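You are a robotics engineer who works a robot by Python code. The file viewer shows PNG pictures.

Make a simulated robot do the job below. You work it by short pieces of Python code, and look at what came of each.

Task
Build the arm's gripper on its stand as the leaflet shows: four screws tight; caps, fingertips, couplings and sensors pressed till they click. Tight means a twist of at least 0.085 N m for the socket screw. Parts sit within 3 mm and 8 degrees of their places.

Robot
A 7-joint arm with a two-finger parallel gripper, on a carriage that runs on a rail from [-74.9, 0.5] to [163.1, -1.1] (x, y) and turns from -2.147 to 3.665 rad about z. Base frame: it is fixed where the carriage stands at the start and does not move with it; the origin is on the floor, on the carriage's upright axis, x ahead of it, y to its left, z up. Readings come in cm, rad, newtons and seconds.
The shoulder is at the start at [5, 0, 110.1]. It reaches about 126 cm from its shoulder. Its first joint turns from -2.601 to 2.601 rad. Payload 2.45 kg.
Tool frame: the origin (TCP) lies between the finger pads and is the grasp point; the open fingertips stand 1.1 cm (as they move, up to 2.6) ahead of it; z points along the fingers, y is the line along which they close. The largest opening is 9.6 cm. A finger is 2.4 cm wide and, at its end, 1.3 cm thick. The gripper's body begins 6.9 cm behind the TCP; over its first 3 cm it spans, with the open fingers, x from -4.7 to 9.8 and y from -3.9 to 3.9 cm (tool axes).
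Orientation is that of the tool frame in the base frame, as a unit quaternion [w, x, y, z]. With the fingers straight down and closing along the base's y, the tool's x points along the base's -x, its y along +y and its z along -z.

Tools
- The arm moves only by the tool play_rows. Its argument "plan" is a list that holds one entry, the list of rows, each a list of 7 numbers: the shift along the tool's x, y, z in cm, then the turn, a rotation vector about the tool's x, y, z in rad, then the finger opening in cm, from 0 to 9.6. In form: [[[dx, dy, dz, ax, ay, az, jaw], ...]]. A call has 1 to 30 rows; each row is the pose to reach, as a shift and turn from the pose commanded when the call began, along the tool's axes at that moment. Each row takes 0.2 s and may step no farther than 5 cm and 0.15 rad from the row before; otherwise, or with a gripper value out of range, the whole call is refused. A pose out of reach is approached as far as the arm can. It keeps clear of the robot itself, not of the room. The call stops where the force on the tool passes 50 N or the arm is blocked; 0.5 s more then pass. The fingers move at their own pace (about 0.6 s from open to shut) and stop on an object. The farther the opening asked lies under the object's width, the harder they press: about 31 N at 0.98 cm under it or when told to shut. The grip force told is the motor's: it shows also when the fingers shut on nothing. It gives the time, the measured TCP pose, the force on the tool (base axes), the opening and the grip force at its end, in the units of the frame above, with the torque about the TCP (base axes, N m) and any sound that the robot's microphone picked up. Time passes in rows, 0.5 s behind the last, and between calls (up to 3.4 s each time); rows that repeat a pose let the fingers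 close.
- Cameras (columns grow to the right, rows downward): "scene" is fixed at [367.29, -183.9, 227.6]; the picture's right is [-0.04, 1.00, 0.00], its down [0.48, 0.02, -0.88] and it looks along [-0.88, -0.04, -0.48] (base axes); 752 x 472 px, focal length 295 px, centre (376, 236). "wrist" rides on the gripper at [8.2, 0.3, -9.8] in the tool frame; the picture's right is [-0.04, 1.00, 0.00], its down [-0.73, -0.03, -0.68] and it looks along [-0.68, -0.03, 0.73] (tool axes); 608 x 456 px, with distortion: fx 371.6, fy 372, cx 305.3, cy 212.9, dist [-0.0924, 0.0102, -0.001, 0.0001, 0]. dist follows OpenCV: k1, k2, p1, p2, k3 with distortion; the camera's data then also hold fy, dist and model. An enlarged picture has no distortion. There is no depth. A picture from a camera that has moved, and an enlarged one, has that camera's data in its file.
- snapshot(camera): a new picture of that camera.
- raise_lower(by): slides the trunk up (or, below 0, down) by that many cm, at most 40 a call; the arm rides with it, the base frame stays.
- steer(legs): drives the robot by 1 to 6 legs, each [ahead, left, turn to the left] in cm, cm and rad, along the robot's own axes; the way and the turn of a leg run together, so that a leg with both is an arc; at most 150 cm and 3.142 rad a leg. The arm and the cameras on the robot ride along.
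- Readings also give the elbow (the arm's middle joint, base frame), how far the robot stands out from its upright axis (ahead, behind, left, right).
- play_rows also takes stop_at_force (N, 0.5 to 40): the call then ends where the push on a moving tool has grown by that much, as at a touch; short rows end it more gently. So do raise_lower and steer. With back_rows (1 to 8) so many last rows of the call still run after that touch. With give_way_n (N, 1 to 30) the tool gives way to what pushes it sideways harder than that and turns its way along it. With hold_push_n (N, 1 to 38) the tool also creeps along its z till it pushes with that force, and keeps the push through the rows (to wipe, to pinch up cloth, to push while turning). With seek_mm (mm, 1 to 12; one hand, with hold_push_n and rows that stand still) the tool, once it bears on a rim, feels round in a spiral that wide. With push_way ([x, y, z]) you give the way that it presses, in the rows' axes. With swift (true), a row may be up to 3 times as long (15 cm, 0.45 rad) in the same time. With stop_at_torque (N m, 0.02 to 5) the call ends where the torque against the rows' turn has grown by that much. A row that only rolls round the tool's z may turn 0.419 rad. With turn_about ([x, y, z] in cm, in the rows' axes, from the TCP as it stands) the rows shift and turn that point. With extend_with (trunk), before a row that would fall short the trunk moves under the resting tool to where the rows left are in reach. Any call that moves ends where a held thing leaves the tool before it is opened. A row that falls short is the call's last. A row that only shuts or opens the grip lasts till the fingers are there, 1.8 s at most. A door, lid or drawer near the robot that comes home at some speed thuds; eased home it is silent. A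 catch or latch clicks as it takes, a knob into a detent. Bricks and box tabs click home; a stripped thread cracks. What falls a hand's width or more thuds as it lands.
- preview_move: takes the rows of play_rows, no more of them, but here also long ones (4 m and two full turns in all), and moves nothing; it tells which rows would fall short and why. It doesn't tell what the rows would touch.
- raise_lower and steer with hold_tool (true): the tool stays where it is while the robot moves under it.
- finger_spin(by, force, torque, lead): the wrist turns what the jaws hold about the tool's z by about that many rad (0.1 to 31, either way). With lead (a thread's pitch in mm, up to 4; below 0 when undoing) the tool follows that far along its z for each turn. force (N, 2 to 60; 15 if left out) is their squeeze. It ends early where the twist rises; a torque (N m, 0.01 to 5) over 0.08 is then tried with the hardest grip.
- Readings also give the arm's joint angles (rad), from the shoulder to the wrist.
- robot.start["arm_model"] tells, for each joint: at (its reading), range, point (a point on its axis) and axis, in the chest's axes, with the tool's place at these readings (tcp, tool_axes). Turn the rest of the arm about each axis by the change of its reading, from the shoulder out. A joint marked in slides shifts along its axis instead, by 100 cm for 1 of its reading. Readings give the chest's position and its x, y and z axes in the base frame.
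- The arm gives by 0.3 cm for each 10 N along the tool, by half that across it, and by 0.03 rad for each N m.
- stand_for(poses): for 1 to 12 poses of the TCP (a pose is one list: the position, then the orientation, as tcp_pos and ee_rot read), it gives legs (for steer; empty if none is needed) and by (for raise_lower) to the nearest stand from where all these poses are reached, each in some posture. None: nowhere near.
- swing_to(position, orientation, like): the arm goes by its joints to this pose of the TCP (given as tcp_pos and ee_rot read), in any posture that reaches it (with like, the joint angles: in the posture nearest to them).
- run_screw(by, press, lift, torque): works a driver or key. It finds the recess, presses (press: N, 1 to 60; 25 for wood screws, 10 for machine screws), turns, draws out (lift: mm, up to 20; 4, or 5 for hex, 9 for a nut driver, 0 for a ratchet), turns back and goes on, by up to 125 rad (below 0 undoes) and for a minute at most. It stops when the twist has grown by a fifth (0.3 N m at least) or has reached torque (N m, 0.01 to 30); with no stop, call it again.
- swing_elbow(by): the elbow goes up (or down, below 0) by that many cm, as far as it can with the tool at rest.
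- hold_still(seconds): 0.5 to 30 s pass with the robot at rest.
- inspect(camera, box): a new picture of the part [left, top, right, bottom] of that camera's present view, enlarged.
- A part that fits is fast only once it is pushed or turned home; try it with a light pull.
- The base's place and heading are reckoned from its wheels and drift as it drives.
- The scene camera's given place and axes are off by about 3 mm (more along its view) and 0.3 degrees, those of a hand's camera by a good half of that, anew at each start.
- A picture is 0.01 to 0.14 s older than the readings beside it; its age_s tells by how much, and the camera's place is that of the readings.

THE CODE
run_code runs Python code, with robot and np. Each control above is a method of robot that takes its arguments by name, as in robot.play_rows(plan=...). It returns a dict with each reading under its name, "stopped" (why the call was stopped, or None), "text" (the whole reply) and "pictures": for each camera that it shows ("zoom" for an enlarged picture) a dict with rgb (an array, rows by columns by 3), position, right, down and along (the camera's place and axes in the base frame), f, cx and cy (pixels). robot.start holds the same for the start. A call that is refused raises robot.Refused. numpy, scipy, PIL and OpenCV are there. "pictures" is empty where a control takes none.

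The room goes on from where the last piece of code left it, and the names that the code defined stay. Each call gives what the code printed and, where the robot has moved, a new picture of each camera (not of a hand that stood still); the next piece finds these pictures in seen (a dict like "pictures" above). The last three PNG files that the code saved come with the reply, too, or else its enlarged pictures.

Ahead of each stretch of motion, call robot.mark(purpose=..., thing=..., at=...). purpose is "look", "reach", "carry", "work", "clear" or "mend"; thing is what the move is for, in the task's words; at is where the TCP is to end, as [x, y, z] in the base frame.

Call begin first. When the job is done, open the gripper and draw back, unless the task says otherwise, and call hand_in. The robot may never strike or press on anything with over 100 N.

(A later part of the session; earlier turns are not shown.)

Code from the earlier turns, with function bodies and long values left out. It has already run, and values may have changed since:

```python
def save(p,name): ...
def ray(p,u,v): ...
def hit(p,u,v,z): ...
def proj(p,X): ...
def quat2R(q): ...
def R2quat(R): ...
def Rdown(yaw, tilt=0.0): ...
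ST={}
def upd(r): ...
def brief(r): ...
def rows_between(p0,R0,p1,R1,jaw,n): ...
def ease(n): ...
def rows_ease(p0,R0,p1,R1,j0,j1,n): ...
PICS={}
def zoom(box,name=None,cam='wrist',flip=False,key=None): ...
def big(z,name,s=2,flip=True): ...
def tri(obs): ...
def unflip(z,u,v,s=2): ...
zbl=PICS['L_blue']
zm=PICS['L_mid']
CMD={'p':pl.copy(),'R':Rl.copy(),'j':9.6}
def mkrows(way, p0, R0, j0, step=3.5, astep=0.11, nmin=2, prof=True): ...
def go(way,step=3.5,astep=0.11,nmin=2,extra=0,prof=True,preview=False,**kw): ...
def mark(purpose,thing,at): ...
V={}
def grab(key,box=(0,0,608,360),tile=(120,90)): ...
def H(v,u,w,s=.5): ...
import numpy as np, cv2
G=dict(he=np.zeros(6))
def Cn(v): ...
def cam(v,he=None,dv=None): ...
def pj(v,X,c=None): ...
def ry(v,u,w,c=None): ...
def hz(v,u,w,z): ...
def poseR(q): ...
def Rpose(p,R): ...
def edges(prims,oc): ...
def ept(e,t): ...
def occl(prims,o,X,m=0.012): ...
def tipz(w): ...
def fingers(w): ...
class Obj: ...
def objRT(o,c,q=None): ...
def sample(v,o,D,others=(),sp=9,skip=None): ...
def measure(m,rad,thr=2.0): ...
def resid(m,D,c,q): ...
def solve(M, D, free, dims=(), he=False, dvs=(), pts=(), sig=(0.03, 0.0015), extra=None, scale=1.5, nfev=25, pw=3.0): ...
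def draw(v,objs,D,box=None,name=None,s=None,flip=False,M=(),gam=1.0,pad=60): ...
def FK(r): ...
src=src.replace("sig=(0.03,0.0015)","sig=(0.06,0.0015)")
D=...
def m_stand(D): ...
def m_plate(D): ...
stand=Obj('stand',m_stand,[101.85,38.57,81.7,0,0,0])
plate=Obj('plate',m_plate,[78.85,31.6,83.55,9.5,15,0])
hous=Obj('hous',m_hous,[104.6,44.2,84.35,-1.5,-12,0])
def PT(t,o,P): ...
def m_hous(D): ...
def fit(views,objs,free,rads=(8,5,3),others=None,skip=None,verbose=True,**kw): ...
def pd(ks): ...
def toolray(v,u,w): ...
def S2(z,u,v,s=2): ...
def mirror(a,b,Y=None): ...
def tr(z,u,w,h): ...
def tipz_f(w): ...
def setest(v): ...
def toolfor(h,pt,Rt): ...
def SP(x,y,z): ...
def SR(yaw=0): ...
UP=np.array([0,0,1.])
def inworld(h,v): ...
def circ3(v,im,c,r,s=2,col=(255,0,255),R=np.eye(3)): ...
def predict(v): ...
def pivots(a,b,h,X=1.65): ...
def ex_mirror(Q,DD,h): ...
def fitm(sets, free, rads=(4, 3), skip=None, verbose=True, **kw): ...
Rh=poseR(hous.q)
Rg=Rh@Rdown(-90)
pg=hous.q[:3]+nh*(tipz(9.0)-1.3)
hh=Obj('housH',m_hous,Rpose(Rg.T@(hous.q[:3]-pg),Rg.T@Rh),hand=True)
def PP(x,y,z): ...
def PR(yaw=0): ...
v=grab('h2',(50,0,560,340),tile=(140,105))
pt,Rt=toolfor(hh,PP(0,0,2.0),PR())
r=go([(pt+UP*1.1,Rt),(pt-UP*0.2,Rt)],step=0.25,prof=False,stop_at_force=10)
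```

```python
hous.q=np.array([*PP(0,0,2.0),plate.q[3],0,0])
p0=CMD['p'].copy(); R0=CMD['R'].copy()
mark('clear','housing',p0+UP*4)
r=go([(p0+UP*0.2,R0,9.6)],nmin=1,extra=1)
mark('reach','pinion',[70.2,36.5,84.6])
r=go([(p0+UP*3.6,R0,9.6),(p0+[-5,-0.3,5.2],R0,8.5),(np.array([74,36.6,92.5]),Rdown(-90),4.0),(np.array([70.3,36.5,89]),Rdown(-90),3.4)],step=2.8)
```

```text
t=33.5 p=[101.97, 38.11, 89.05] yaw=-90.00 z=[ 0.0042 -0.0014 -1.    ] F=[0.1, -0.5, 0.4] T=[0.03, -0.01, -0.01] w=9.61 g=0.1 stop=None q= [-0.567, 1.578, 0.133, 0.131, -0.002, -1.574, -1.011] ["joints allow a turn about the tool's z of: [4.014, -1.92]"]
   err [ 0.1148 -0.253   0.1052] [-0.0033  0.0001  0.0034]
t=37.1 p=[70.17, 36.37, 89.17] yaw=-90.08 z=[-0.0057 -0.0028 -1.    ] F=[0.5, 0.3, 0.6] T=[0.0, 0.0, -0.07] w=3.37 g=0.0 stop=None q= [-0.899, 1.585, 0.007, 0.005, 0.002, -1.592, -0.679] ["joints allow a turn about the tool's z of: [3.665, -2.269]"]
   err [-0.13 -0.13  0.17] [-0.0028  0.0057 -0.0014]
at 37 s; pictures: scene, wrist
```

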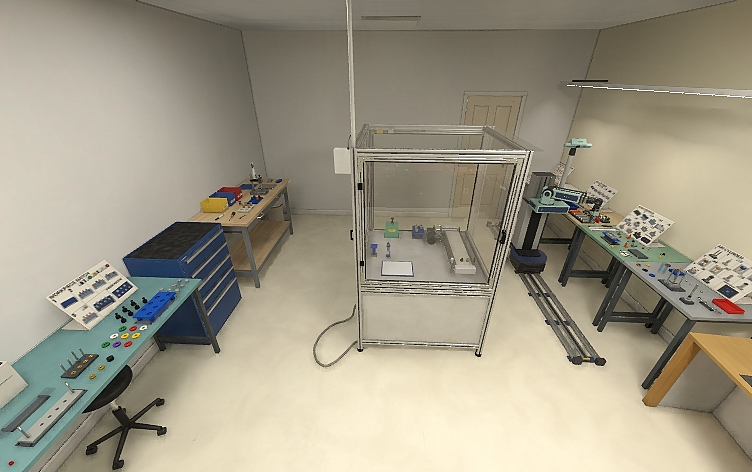

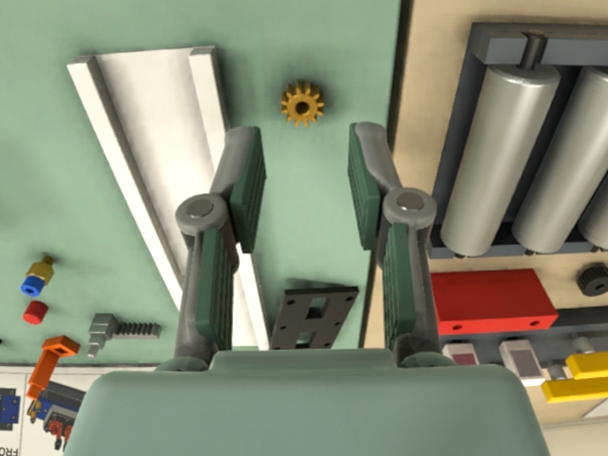

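```python
def zv(key,box,name=None,s=2,flip=False,gam=1.0):
    z=robot.inspect(camera='wrist',box=[int(b) for b in box])['pictures']['zoom']; z['key']=key; z['w']=ST['w']; z['tcp']=ST['p'].copy()
    V.setdefault('Z'+key,[]).append(z)
    if name:
        a=z['rgb'][::-1,::-1] if flip else z['rgb']
        a=cv2.resize(np.ascontiguousarray(a),None,fx=s,fy=s,interpolation=cv2.INTER_CUBIC); save((255*(a/255.)**gam).astype(np.uint8),name)
    return z
zg=zv('g1',[252,65,352,140],'a.png')
zr1=zv('g1',[75,295,175,370],'b.png',gam=.8)
zc1=zv('g1',[262,278,362,353],'c.png',gam=.55)
vf=grab('g1',(170,110,440,260),tile=(150,112))
```

```text
g1 4 tiles (620, 1116, 3) 4.8 s
at 37 s; pictures: a.png, b.png, c.png
```

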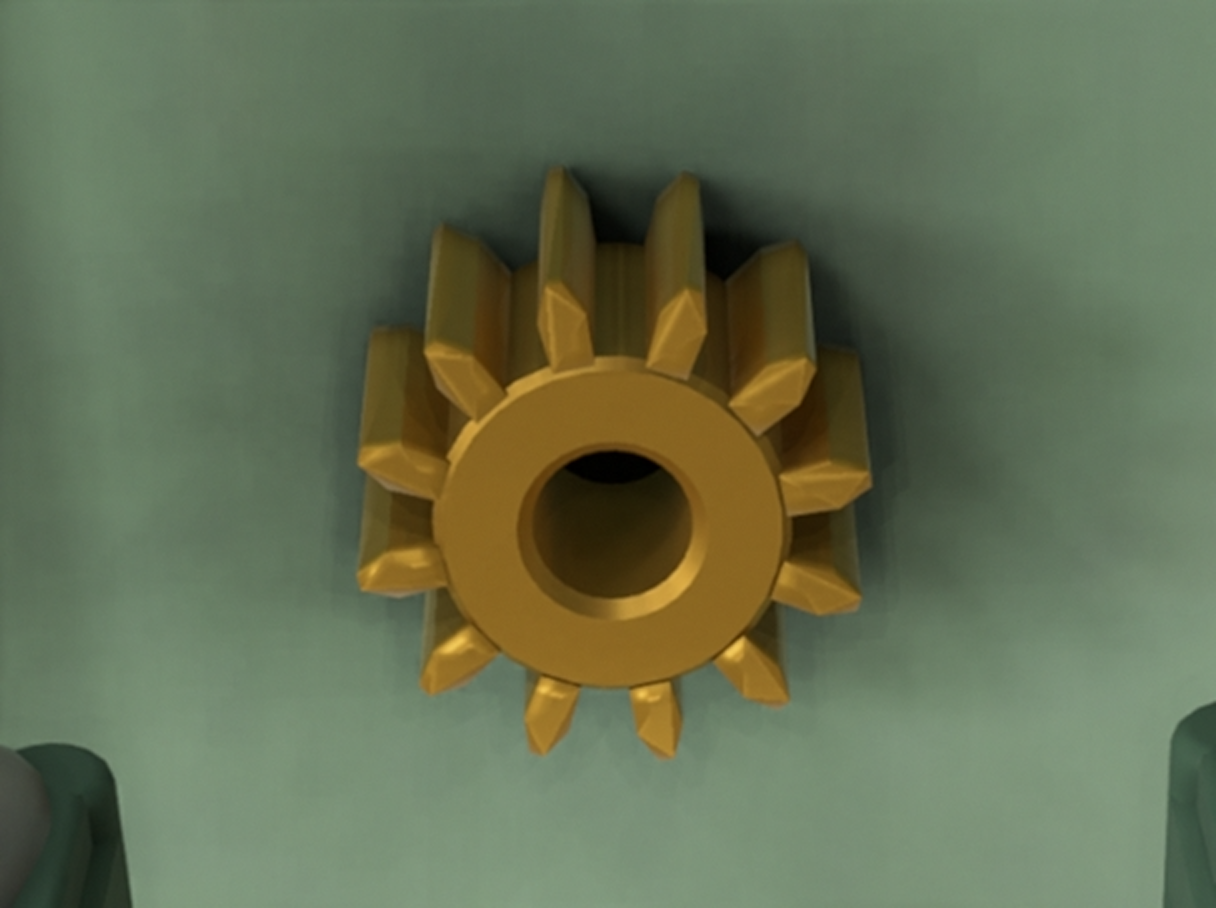

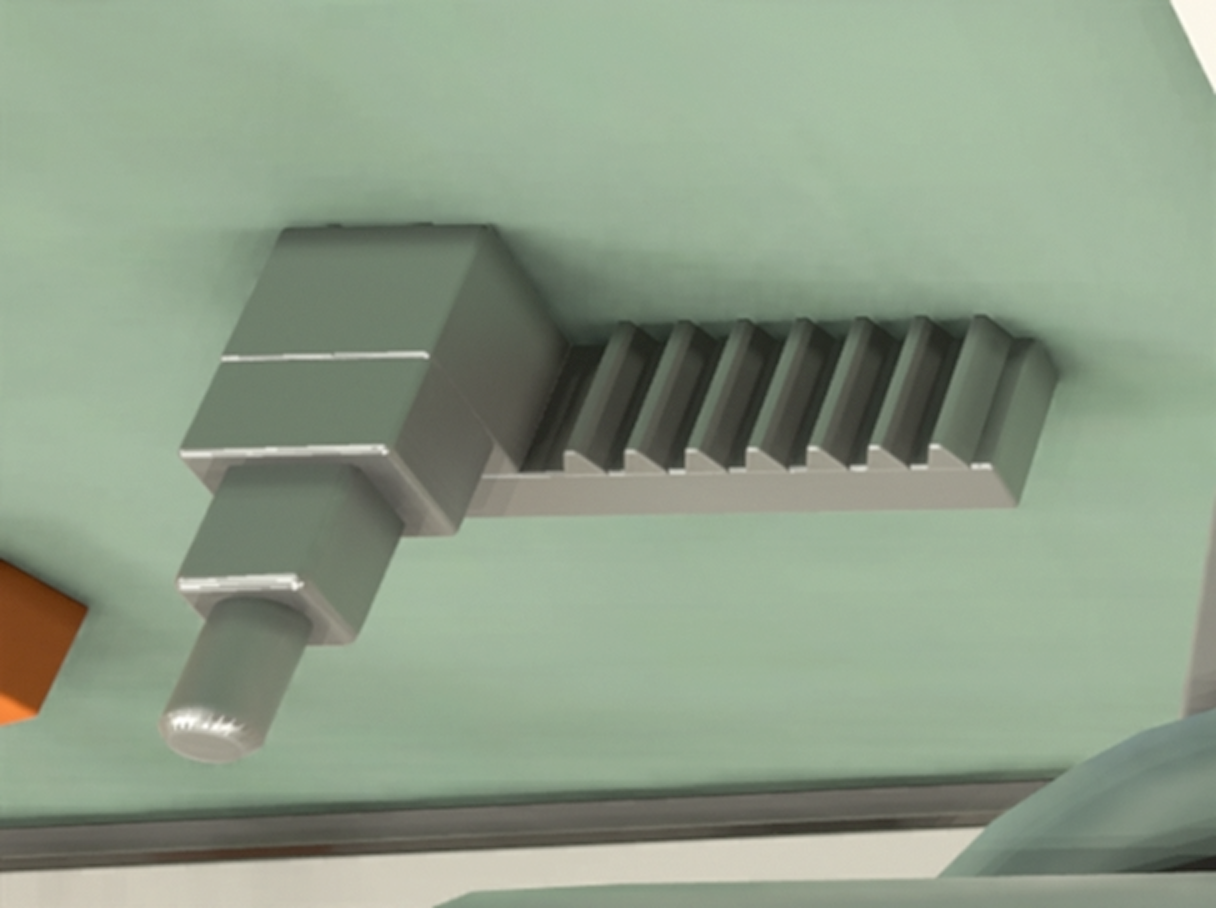

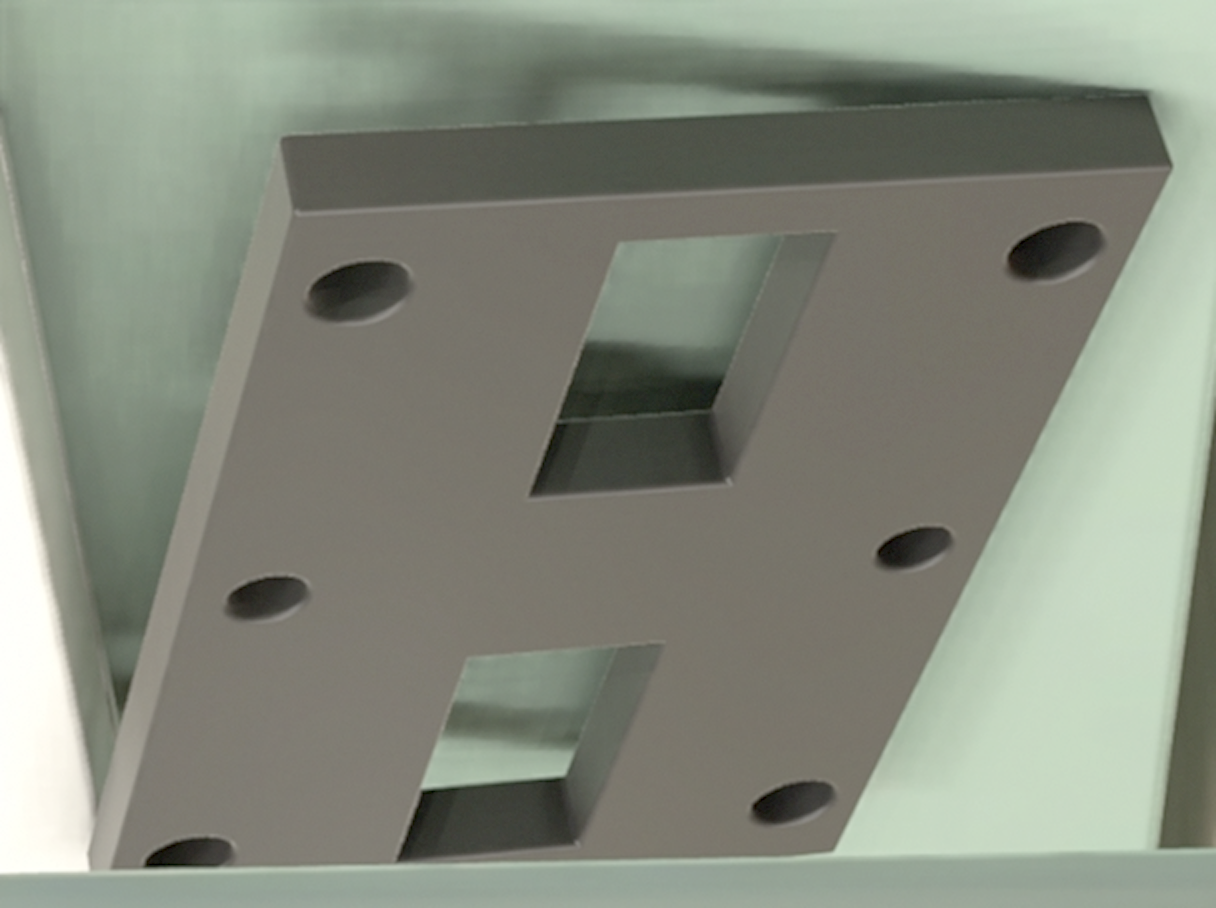

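```python
ZT=81.80
def tri2(obs):
    A=np.zeros((3,3)); b=np.zeros(3); rays=[ry(*o) for o in obs]
    for o,d in rays: Mx=np.eye(3)-np.outer(d,d); A+=Mx; b+=Mx@o
    X=np.linalg.solve(A,b); return X,np.array([np.linalg.norm(np.cross(X-o,d)) for o,d in rays])
for n,a,b in [('bot +x',(290,584),(283,229)),('bot -x',(221,586),(494,225)),('mid +x',(290,551),(222,357)),('mid -x',(221,553),(428,354)),('up +x',(289,524),(181,455)),('up -x',(220,526),(386,450)),('post +x',(273,484),(178,583)),('post -x',(234,485),(300,581)),('pin',(252,441),(210,742)),('bar end back',(65,492),(1018,505))]:
    print(n,*tri2([unflip(zm,*a),S2(zr1,*b)]))
print('gear',*tri2([unflip(zbl,268,645),S2(zg,612,530)]))
for n,uv,h in [('bar end front',(990,465),1.15),('tooth7',(935,446),1.15),('tooth1',(568,452),1.15),('root',(620,472),1.15),('upper back',(456,534),1.95),('post back',(352,643),2.85)]: print(n,hz(*S2(zr1,*uv),ZT+h))
for uv in [(552,285),(692,288),(814,368),(871,483),(860,603),(785,703),(670,757),(541,753),(430,692),(359,583),(360,460),(428,350)]:
    P=hz(*S2(zg,*uv),ZT+1.0)-hz(*S2(zg,612,524),ZT+1.0); print(np.round(np.degrees(np.arctan2(P[1],P[0])),1),np.round(np.linalg.norm(P),3),end='; ')
```

```text
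bot +x [89.2091 55.0795 81.9516] [0.0094 0.0094]
bot -x [87.611  55.1528 81.9155] [0.0128 0.0128]
mid +x [89.2119 55.0553 83.0064] [0.0497 0.0497]
mid -x [87.6323 55.0443 83.0346] [0.0483 0.0483]
up +x [89.1997 55.0997 83.7694] [0.056 0.056]
up -x [87.6338 55.0571 83.8089] [0.044 0.044]
post +x [88.8749 55.3021 84.7182] [0.0076 0.0076]
post -x [87.9936 55.3251 84.714 ] [0.0073 0.0073]
pin [88.4233 55.7377 85.6639] [0.0409 0.0409]
bar end back [83.9764 57.5272 83.0136] [0.0424 0.0424]
gear [70.295  36.4541 82.9276] [0.026 0.026]
bar end front [84.0694 57.1015 82.95  ]
tooth7 [84.4015 56.7949 82.95  ]
tooth1 [87.2663 56.745  82.95  ]
root [86.9811 57.0657 82.95  ]
upper back [87.7222 56.4929 83.75  ]
post back [88.1021 56.3986 84.65  ]
-79.5 1.016; -110.1 1.026; -142.8 1.026; -172.8 1.045; 158.6 1.062; 129.3 1.066; 100.4 1.07; 71.3 1.067; 42.2 1.057; 11.6 1.055; -17.8 1.033; -48.1 1.019;
at 37 s; pictures: none, as the robot has not moved
```

```python
D.update(rbx=0.8,rby=0.6,rh1=1.15,rh2=1.95,rpw=0.45,rh3=2.85,rpr=0.35,rh4=3.8,ryb=1.76,ryr=1.31,ryt=1.0,rxe=-4.4,rt0=-1.17,rpit=0.4712,
  gh=1.1,gr=0.72,gtr=1.05,gbr=0.39,gth=0.95,ct=0.6,cw0=1.05,cw1=4.0,cwy=0.67,chr=0.32,cpr=0.28)
def m_rack(D):
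    o=[('box',-D['rbx'],D['rbx'],-D['rby'],D['ryr'],0,D['rh1']),('box',D['rxe'],D['rbx'],D['ryr'],D['ryb'],0,D['rh1']),('box',-D['rbx'],D['rbx'],-D['rby'],D['rby'],D['rh1'],D['rh2']),
       ('box',-D['rpw'],D['rpw'],-D['rpw'],D['rpw'],D['rh2'],D['rh3']),('cyl',0,0,D['rpr'],D['rh3'],D['rh4'],0.1)]
    for k in range(7):
        x=D['rt0']-k*D['rpit']; o.append(('prism',[(x-0.03,D['ryt']),(x+0.03,D['ryt']),(x+0.15,D['ryr']),(x-0.15,D['ryr'])],0,D['rh1']))
    return o
def m_gear(D):
    o=[('cyl',0,0,D['gr'],0,D['gh'],0.03),('hole',0,0,D['gbr'],D['gh'])]
    for k in range(12):
        a=np.radians(30*k); c,s=np.cos(a),np.sin(a)
        P=[(0.7,-0.085),(0.9,-0.1),(D['gtr'],-0.025),(D['gtr'],0.025),(0.9,0.1),(0.7,0.085)]
        o.append(('prism',[(c*x-s*y,s*x+c*y) for x,y in P],0.03,D['gth']))
    return o
def m_cover(D): # origin at the middle of the top face
    x,y,t=D['hx'],D['hy'],D['ct']; o=[('box',-x,x,-y,y,-t,0)]
    for a in(1,-1):
        o+=[('rect',*sorted([a*D['cw0'],a*D['cw1']]),-D['cwy'],D['cwy'],0),('hole',0,a*D['shy'],D['cpr'],0)]
        for b in(1,-1): o.append(('hole',a*D['shx'],b*D['shy'],D['chr'],0))
    return o
rack1=Obj('rack1',m_rack,[88.42,55.72,ZT+0.08,0,0,0]); gear=Obj('gear',m_gear,[70.29,36.5,ZT,11,0,0]); cover=Obj('cover',m_cover,[70.5,58,83,90,0,0])
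zcv=PICS['L_cov']
cp=[PT(S2(zc1,359,291),cover,(-3.6,-2.325,0)),PT(S2(zc1,1056,251),cover,(-3.6,2.325,0)),PT(S2(zc1,267,598),cover,(0,-2.325,0)),PT(S2(zc1,914,548),cover,(0,2.325,0)),PT(S2(zc1,793,803),cover,(3.6,2.325,0)),
    PT(unflip(zcv,607,536),cover,(-3.6,-2.325,0)),PT(unflip(zcv,723,369),cover,(0,-2.325,0)),PT(unflip(zcv,826,220),cover,(3.6,-2.325,0))]
rs,sd=solve([],D,{cover:[0,1,2,3,4,5]},pts=cp,dvs=[zc1],sig=(0.1,0.0017)); print(cover.q,np.abs(rs).mean(),DV['g1'])
DV['g1']=DV['g1']
zcv2=dict(zcv); 
M,sd=fitm([(zc1,[cover],[]),(zr1,[rack1],[]),(zm,[rack1],[])],{cover:[0,1,2,3,4,5],rack1:[0,1,2,3]},rads=(16,8,4),pts=cp[5:],dvs=[zc1],sig=(0.1,0.0017),dims=['ct','cw0','cw1','cwy','chr','cpr'])
pd(['ct','cw0','cw1','cwy','chr','cpr']); print(DV['g1'])
draw(zr1,[rack1],D,name='a.png',gam=.8); draw(zc1,[cover],D,name='b.png',gam=.6); draw(zg,[gear],D,name='c.png');
```

```text
[ 70.4645  55.4551  83.1399  76.2751 -11.0811  -0.6734] 0.09259809178544742 [ 0.0025 -0.0108 -0.0141 -0.0001  0.     -0.    ]
  g1/cover n=346 med=0.28; g1/rack1 n=354 med=0.87; L/rack1 n=107 med=0.70
cover [ 70.4577  55.4913  83.0936  76.2659 -11.1826  -0.6435]
rack1 [88.3472 55.5817 81.9427 -0.7079  0.      0.    ]
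{'ct': 0.55, 'cw0': 1.04, 'cw1': 3.973, 'cwy': 0.727, 'chr': 0.319, 'cpr': 0.266}
[-0.0098 -0.0248 -0.0203 -0.0002  0.0003 -0.0001]
at 37 s; pictures: a.png, b.png, c.png
```

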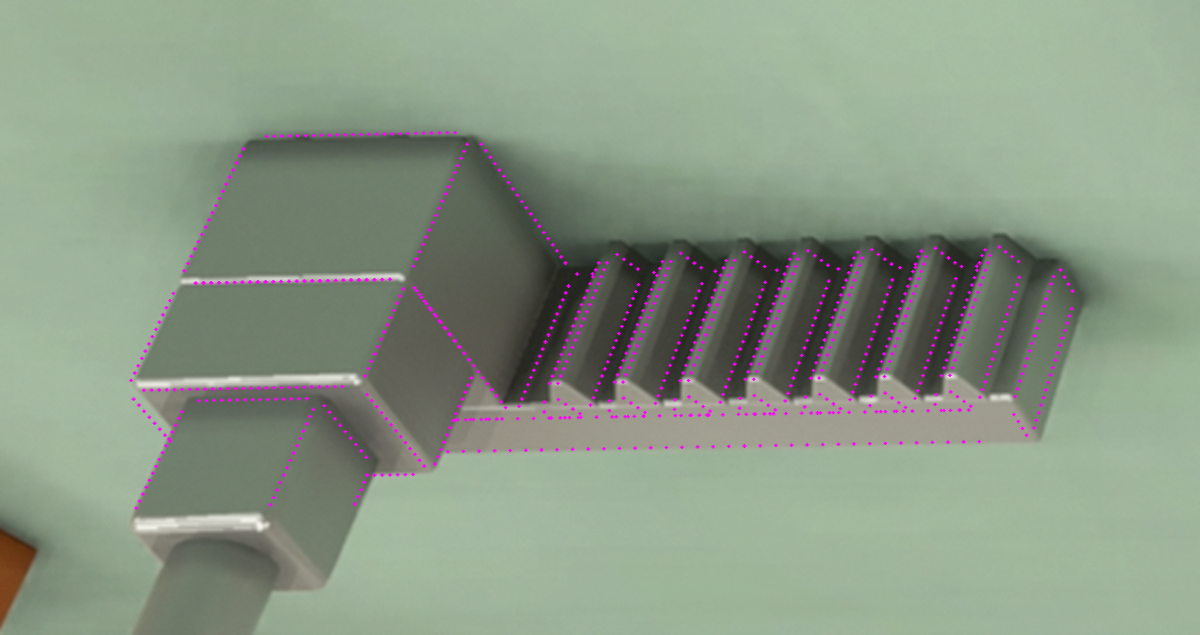

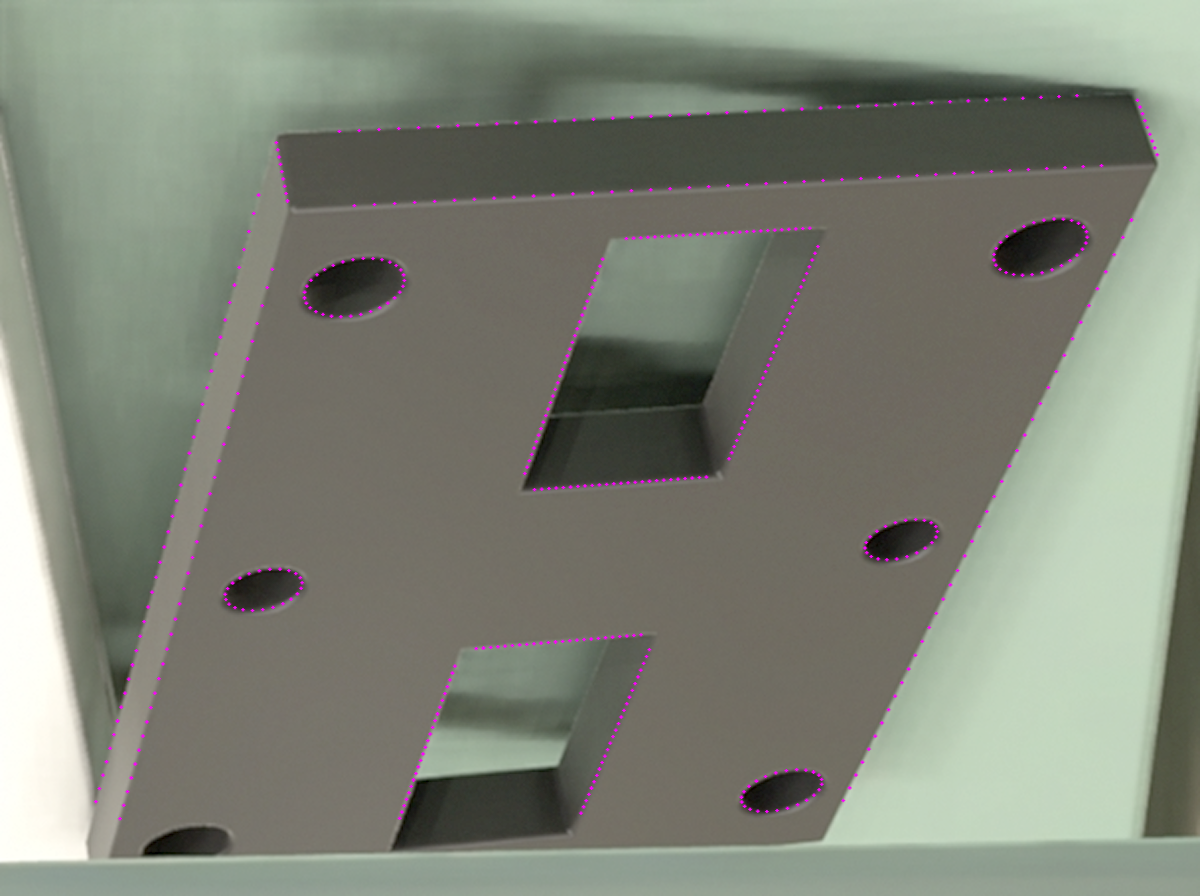

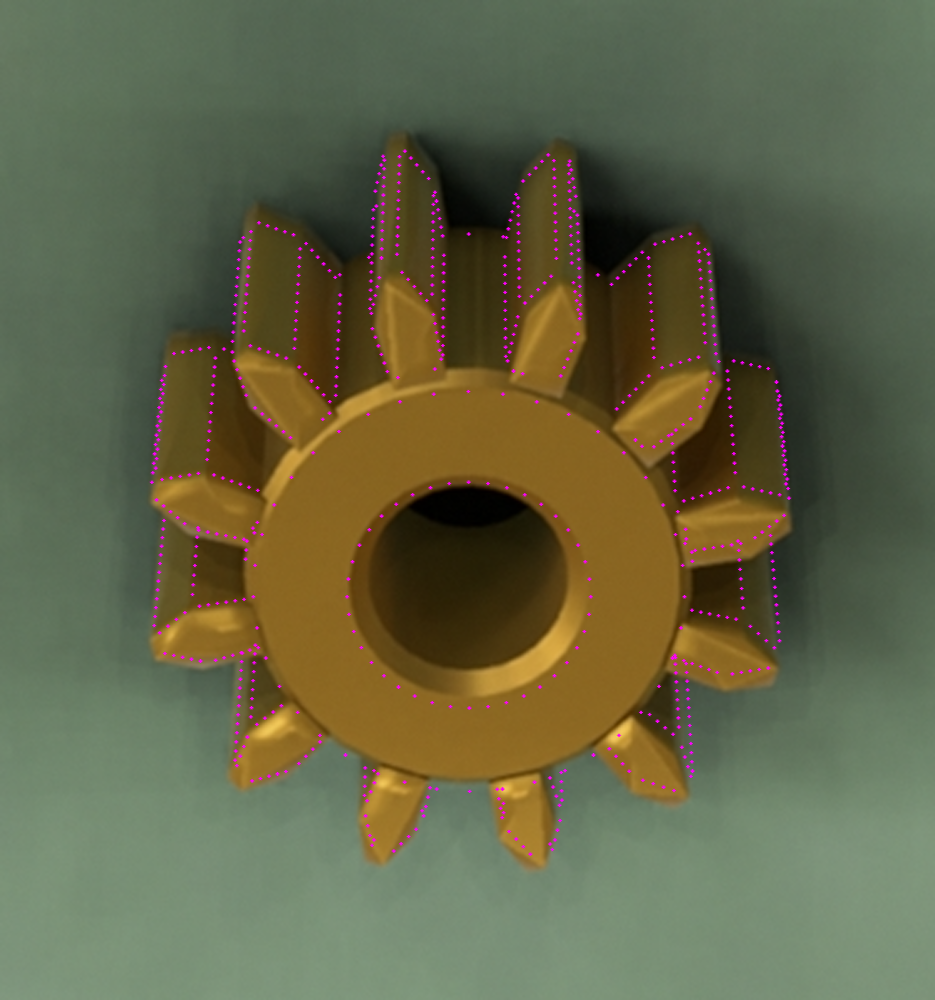

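```python
src=src.replace("ok&=(u[:,1]-v['cy'])/v['f']<0.365","xn=abs(u[:,0]-v['cx'])/v['f']; ok&=(u[:,1]-v['cy'])/v['f']<np.where(xn<0.43,0.365,np.where(xn<0.62,0.425,0.7))")
exec(src)
p1=V['p1'];h1=V['h1'];h2=V['h2']
print(tri2([H(p1,1026,772,.7),H(h1,383,838,.62),H(h2,396,873,.62)]))
print([hz(*H(p1,*uv,.7),ZT+1.15) for uv in [(1178,678),(1178,692),(1030,712)]],[hz(*H(p1,*uv,.7),ZT) for uv in [(924,655),(995,638)]])
rack2=Obj('rack2',m_rack,[112.0,52.75,ZT,-72,0,0])
rp=[PT(H(p1,924,655,.7),rack2,(0.8,-0.6,0)),PT(H(p1,995,638,.7),rack2,(-0.8,-0.6,0)),PT(H(p1,1178,692,.7),rack2,(-4.4,1.76,1.15)),PT(H(p1,1026,772,.7),rack2,(0,0,3.8)),PT(H(h1,383,838,.62),rack2,(0,0,3.8)),PT(H(h2,396,873,.62),rack2,(0,0,3.8))]
rs,sd=solve([],D,{rack2:[0,1,2,3]},pts=rp); print(rack2.q,np.abs(rs).mean())
rd=['rbx','rby','rh1','rh2','rpw','rh3','rpr','rh4','ryb','ryr','ryt','rxe','rt0']
D.update(ryr=1.27,rh1=1.15)
M,sd=fitm([(zr1,[rack1],[]),(zm,[rack1],[]),(p1,[rack2],[]),(h1,[rack2],[]),(h2,[rack2],[])],{rack2:[0,1,2,3],rack1:[0,1,2,3]},rads=(7,5,3),dims=rd,nfev=10); pd(rd)
a=draw(zr1,[rack1],D,gam=.8,name='a.png'); draw(p1,[rack2],D,name='b.png',pad=30); draw(h1,[rack2],D,name='c.png',pad=30);
```

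```text
(array([112.0256,  52.7715,  85.3415]), array([0.0455, 0.0354, 0.0105]))
[array([111.6486,  57.2818,  82.95  ]), array([112.1337,  57.5127,  82.95  ]), array([112.617 ,  54.1706,  82.95  ])] [array([111.6315,  51.751 ,  81.8   ]), array([111.1619,  53.3164,  81.8   ])]
[112.0389  52.804   81.6082 -70.3657   0.       0.    ] 3.8978489630274944
  g1/rack1 n=420 med=0.83; L/rack1 n=107 med=0.72; p1/rack2 n=318 med=0.88; h1/rack2 n=310 med=1.07; h2/rack2 n=200 med=1.10
rack2 [111.9964  52.7367  81.692  -72.159    0.       0.    ]
rack1 [88.3808 55.6693 81.9147  0.1114  0.      0.    ]
{'rbx': 0.794, 'rby': 0.61, 'rh1': 1.125, 'rh2': 1.907, 'rpw': 0.467, 'rh3': 2.867, 'rpr': 0.344, 'rh4': 3.831, 'ryb': 1.801, 'ryr': 1.179, 'ryt': 0.943, 'rxe': -4.44, 'rt0': -1.216}
at 37 s; pictures: a.png, b.png, c.png
```

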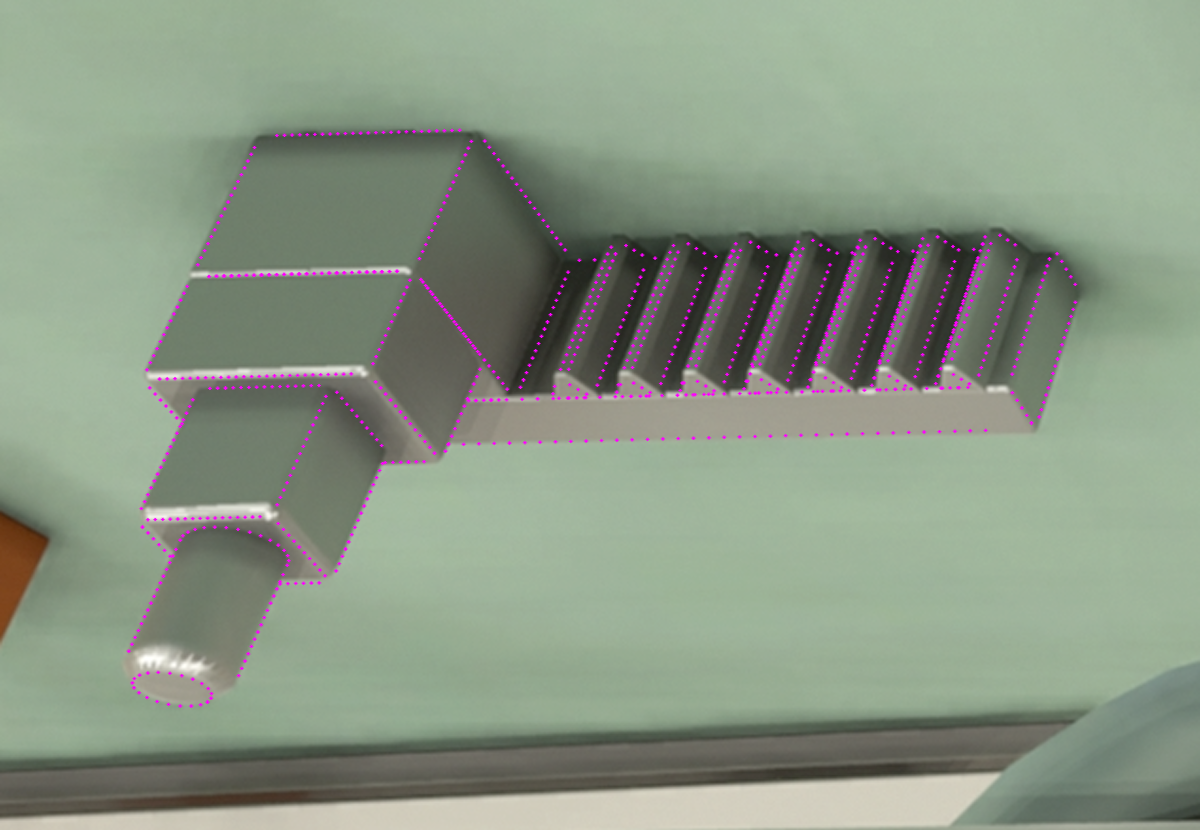

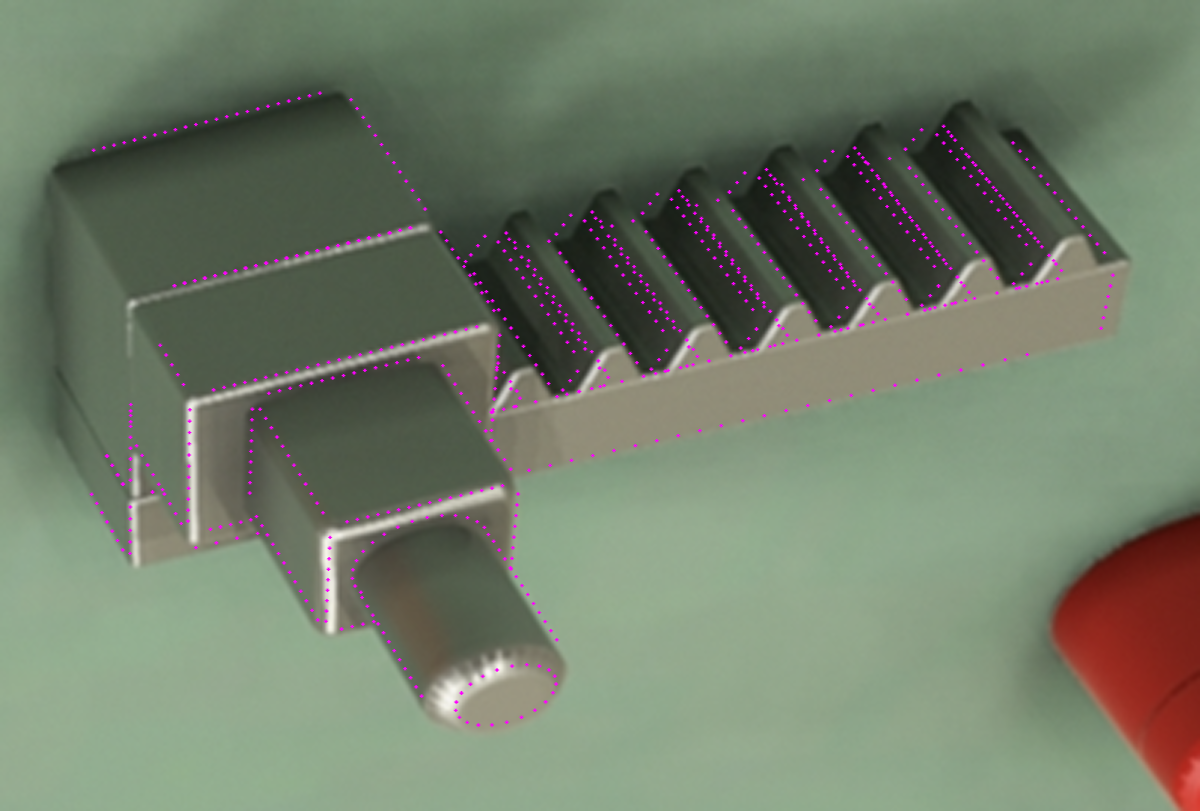

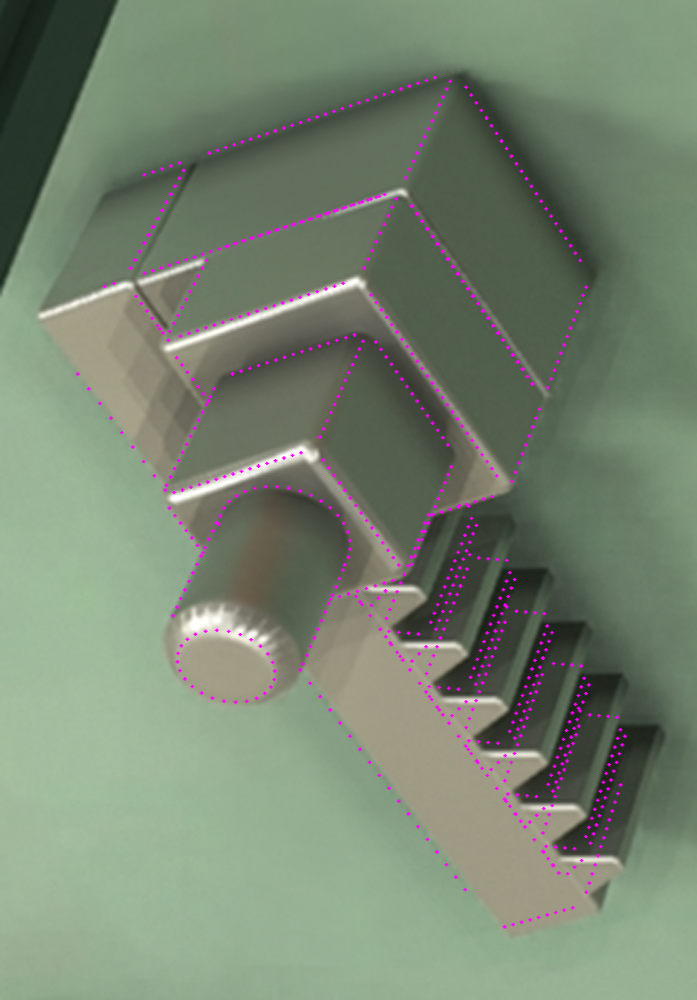

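```python
def m_rack(D):
    o=[('box',-D['rbx'],D['rbx'],-D['rby'],D['ryr'],0,D['rh1']),('box',D['rxe'],D['rbx'],D['ryr'],D['ryb'],0,D['rh1']),('box',-D['rbx'],D['rbx'],-D['rby'],D['rby'],D['rh1'],D['rh2']),
       ('box',-D['rpw'],D['rpw'],-D['rpw'],D['rpw'],D['rh2'],D['rh3']),('cyl',0,0,D['rpr'],D['rh3'],D['rh4'],0.1)]
    for k in range(7):
        x=D['rt0']-k*D['rpit']; o.append(('prism',[(x-0.05,D['ryt']),(x+0.05,D['ryt']),(x+0.165,D['ryr']),(x-0.165,D['ryr'])],0,D['rh1']))
    return o
rack1.model=rack2.model=m_rack
D.update(ryt=0.79,ryr=1.12,ryb=1.76,rt0=-1.3,rxe=-4.48)
rack2.q[:4]=[112.0,52.75,81.72,-73]
M,sd=fitm([(zr1,[rack1],[]),(zm,[rack1],[]),(p1,[rack2],[]),(h1,[rack2],[]),(h2,[rack2],[])],{rack2:[0,1,2,3],rack1:[0,1,2,3]},rads=(6,4,3),dims=rd,nfev=10); pd(rd)
draw(p1,[rack2],D,name='a.png',pad=30); draw(h1,[rack2],D,name='b.png',pad=30);
# leaflet top view: homography from the plate's corners (pixels of the enlarged picture shown earlier)
Hm=cv2.getPerspectiveTransform(np.float32([(122,302),(1115,246),(1129,559),(137,617)]),np.float32([(-9.4,2.9),(9.4,2.9),(9.4,-2.9),(-9.4,-2.9)]))
for n,uv in dict(capL=(495,437),capR=(759,424),s1=(431,315),s2=(812,294),s3=(823,545),s4=(442,567),cpl=(198,363),sens=(1045,316),oL0=(436,382),oL1=(583,374),oR0=(669,369),oR1=(815,361),bL0=(534,386),bL1=(597,384),bL2=(601,482),bR0=(655,382),bR1=(717,379)).items():
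    print(n,cv2.perspectiveTransform(np.float32([[uv]]),Hm)[0,0])
```

```text
g1/rack1 n=406 med=0.35; L/rack1 n=105 med=0.86; p1/rack2 n=312 med=0.41; h1/rack2 n=325 med=0.47; h2/rack2 n=194 med=0.47
rack2 [111.958   52.6729  81.7885 -71.8051   0.       0.    ]
rack1 [88.4163 55.7134 81.8883 -0.8907  0.      0.    ]
{'rbx': 0.8, 'rby': 0.635, 'rh1': 1.147, 'rh2': 1.876, 'rpw': 0.469, 'rh3': 2.84, 'rpr': 0.341, 'rh4': 3.827, 'ryb': 1.747, 'ryr': 1.071, 'ryt': 0.768, 'rxe': -4.48, 'rt0': -1.319}
capL [-2.5039  0.0291]
capR [ 2.4949 -0.0107]
s1 [-3.6029  2.3406]
s2 [3.6107 2.3302]
s3 [ 3.6021 -2.3113]
s4 [-3.6175 -2.3077]
cpl [-8.0279  1.7014]
sens [8.0103 1.6806]
oL0 [-3.5677  1.1032]
oL1 [-0.7883  1.0962]
oR0 [0.8406 1.0979]
oR1 [3.6096 1.0919]
bL0 [-1.7235  0.9267]
bL1 [-0.5327  0.8973]
bL2 [-0.5428 -0.912 ]
bR0 [0.5647 0.8731]
bR1 [1.7394 0.8632]
at 37 s; pictures: a.png, b.png
```

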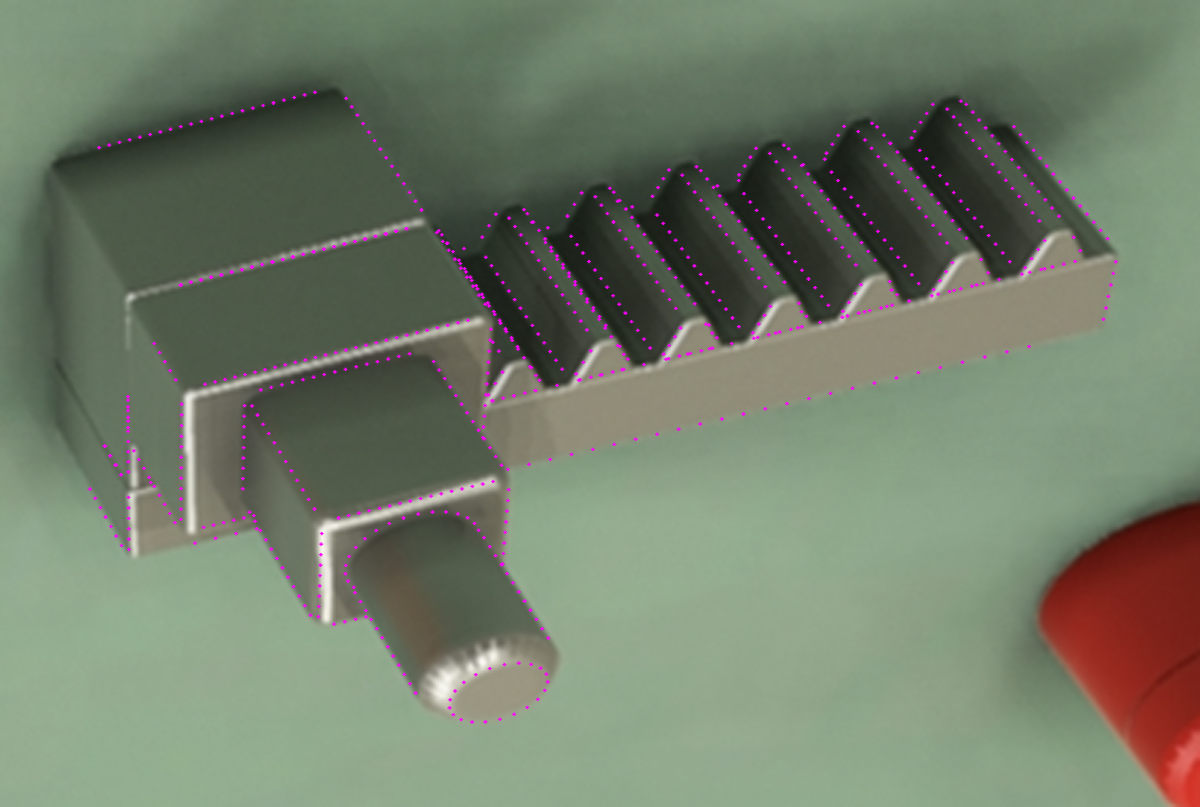

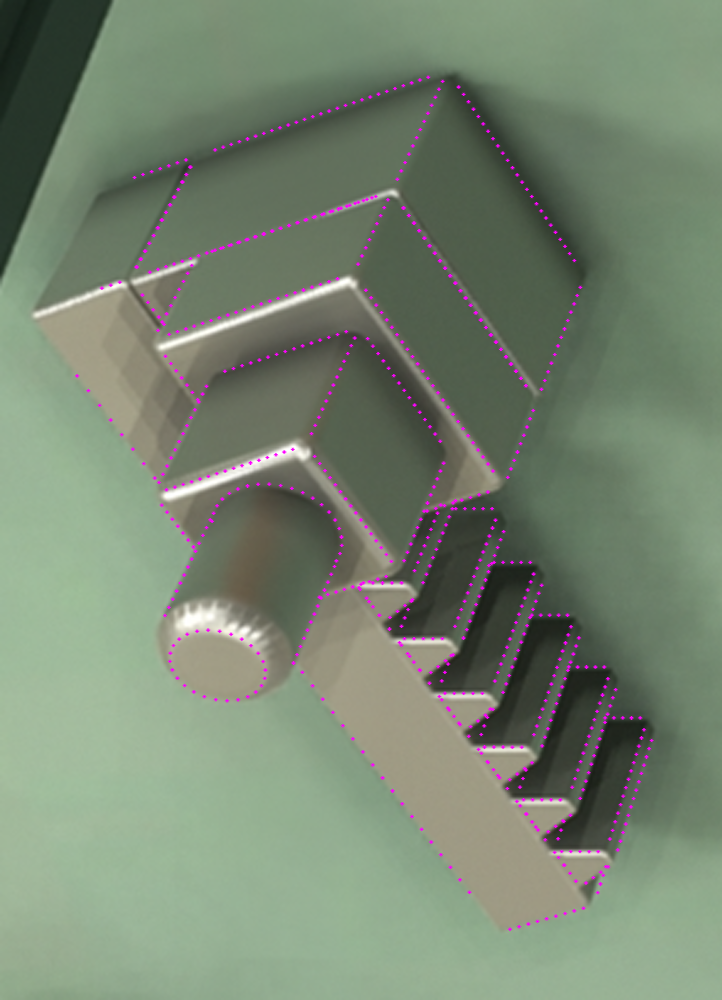

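```python
D['pvr']=0.42
def m_piv(D): return [('hole',0,0,D['pvr'],0)]
def findpiv(v,rads=(40,20,8,4)):
    w=v['w']; out=[]
    for s in(-1,1):
        o=Obj('piv',m_piv,[1.65,s*(w/2+1.08),tipz(w)-4.96,0,0,90],hand=True)
        fitm([(v,[o],[])],{o:[1,2]},rads=rads,verbose=False); out.append(o)
    return out
for k in ('b2','b3','h1','h2','g1'):
    o=findpiv(V[k],rads=(16,8,4)); print(k,V[k]['w'],o[0].q[1:3],o[1].q[1:3])
draw(V['g1'],o,D,name='a.png',box=(0,0,9999,9999))
D.update(gh=1.05,gth=0.88)
gear.q[2]=81.88
M,sd=fitm([(zg,[gear],[]),(zbl,[gear],[])],{gear:[0,1,2,3]},rads=(10,6,3),dims=['gh','gth','gr','gbr'],nfev=10); pd(['gh','gth','gr','gbr'])
draw(zg,[gear],D,name='b.png'); print(cam(zg)[2],CMD['p'])
```

```text
b2 6.84 [-4.584  -2.8419] [ 4.5205 -2.8962]
b3 5.78 [-4.054  -2.5725] [ 4.0102 -2.5681]
h1 9.55 [-5.8545 -3.8773] [ 5.8441 -3.8906]
h2 9.01 [-5.5571 -3.5895] [ 5.5462 -3.6091]
g1 3.37 [-2.802  -2.3495] [ 2.804  -2.3995]
  g1/gear n=395 med=0.47; L/gear n=20 med=1.08
gear [70.2919 36.4733 81.7862  9.8474  0.      0.    ]
{'gh': 1.133, 'gth': 1.092, 'gr': 0.712, 'gbr': 0.368}
[70.1409 36.5563 89.1544] [70.3 36.5 89. ]
at 37 s; pictures: a.png, b.png
```

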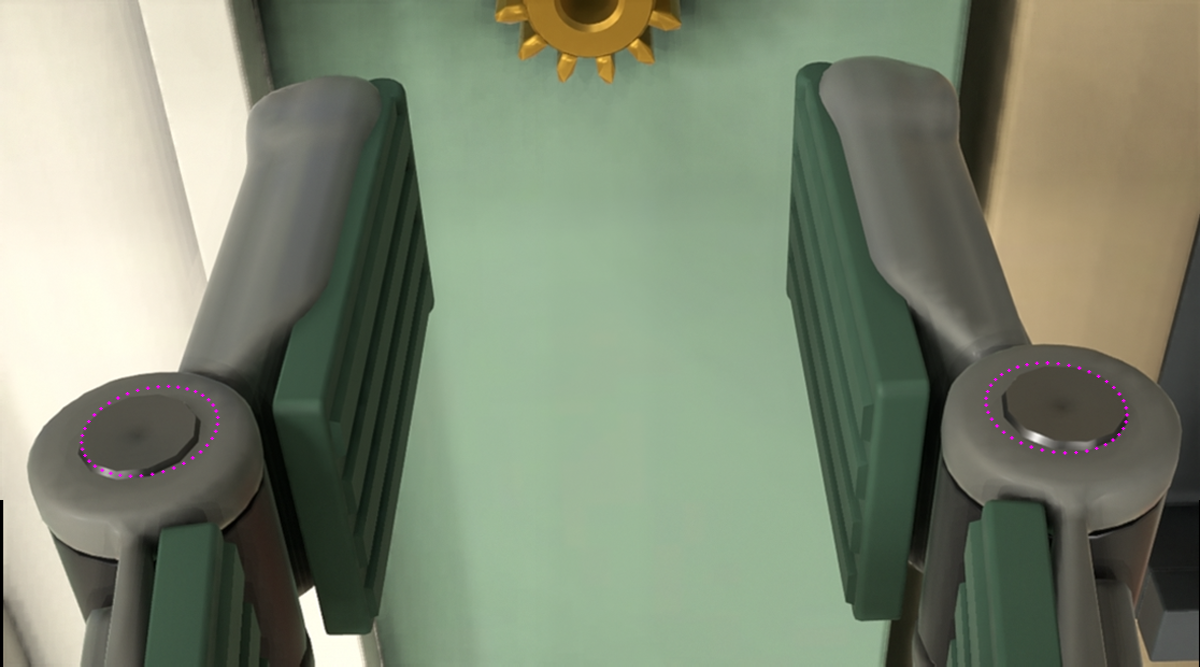

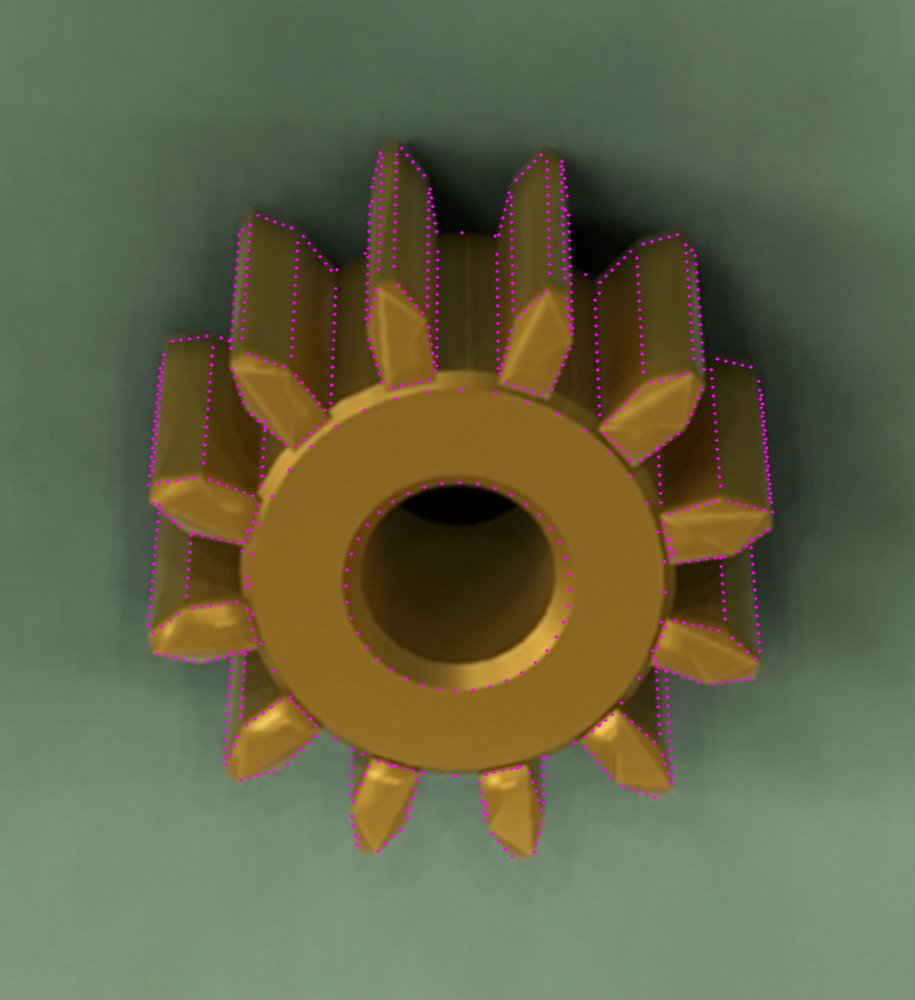

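```python
G['tipz']=lambda w: float(np.interp(w,[0,1,2,3.37,4.5,5.8,6.84,8,9,9.6],[2.58,2.6,2.6,2.57,2.47,2.3,2.09,1.75,1.36,1.07]))
D['pvr']=0.37
setest(zg)
Rg=Rdown(-90+gear.q[3]); pg=gear.q[:3]+UP*(2.6+0.35)
mark('reach','pinion',pg)
r=go([(pg+UP*1.8,Rg,3.0),(pg,Rg,3.0)],step=1.2,stop_at_force=5)
if r['stopped'] is None:
    r=go([(pg,Rg,1.55)],nmin=2,extra=1)
    zg2=zv('g2',[250,105,370,195],'a.png')
```

```text
est-cmd [-0.1591  0.0563  0.1544] [-0.0031  0.0041  0.0003]
t=39.5 p=[70.4, 36.1, 84.68] yaw=-80.18 z=[ 0.0002 -0.0028 -1.    ] F=[0.4, 0.1, -0.6] T=[0.0, 0.0, -0.02] w=3.02 g=0.1 stop=None q= [-0.892, 1.491, 0.007, 0.005, -0.002, -1.494, -0.857] ["joints allow a turn about the tool's z of: [3.84, -2.094]"]
   err [ 0.1081 -0.3733 -0.0562] [-0.0028 -0.0002 -0.0005]
t=40.7 p=[70.42, 36.1, 84.69] yaw=-80.18 z=[ 0.0002 -0.0028 -1.    ] F=[0.2, -0.4, -0.3] T=[-0.01, 0.02, -0.01] w=2.07 g=13.3 stop=None q= [-0.892, 1.491, 0.007, 0.005, -0.002, -1.494, -0.857] ['mean force: [0.2, -0.09, 0.01]', "joints allow a turn about the tool's z of: [3.84, -2.094]"]
   err [ 0.1281 -0.3733 -0.0462] [-0.0028 -0.0002 -0.0005]
at 41 s; pictures: scene, wrist, a.png
```

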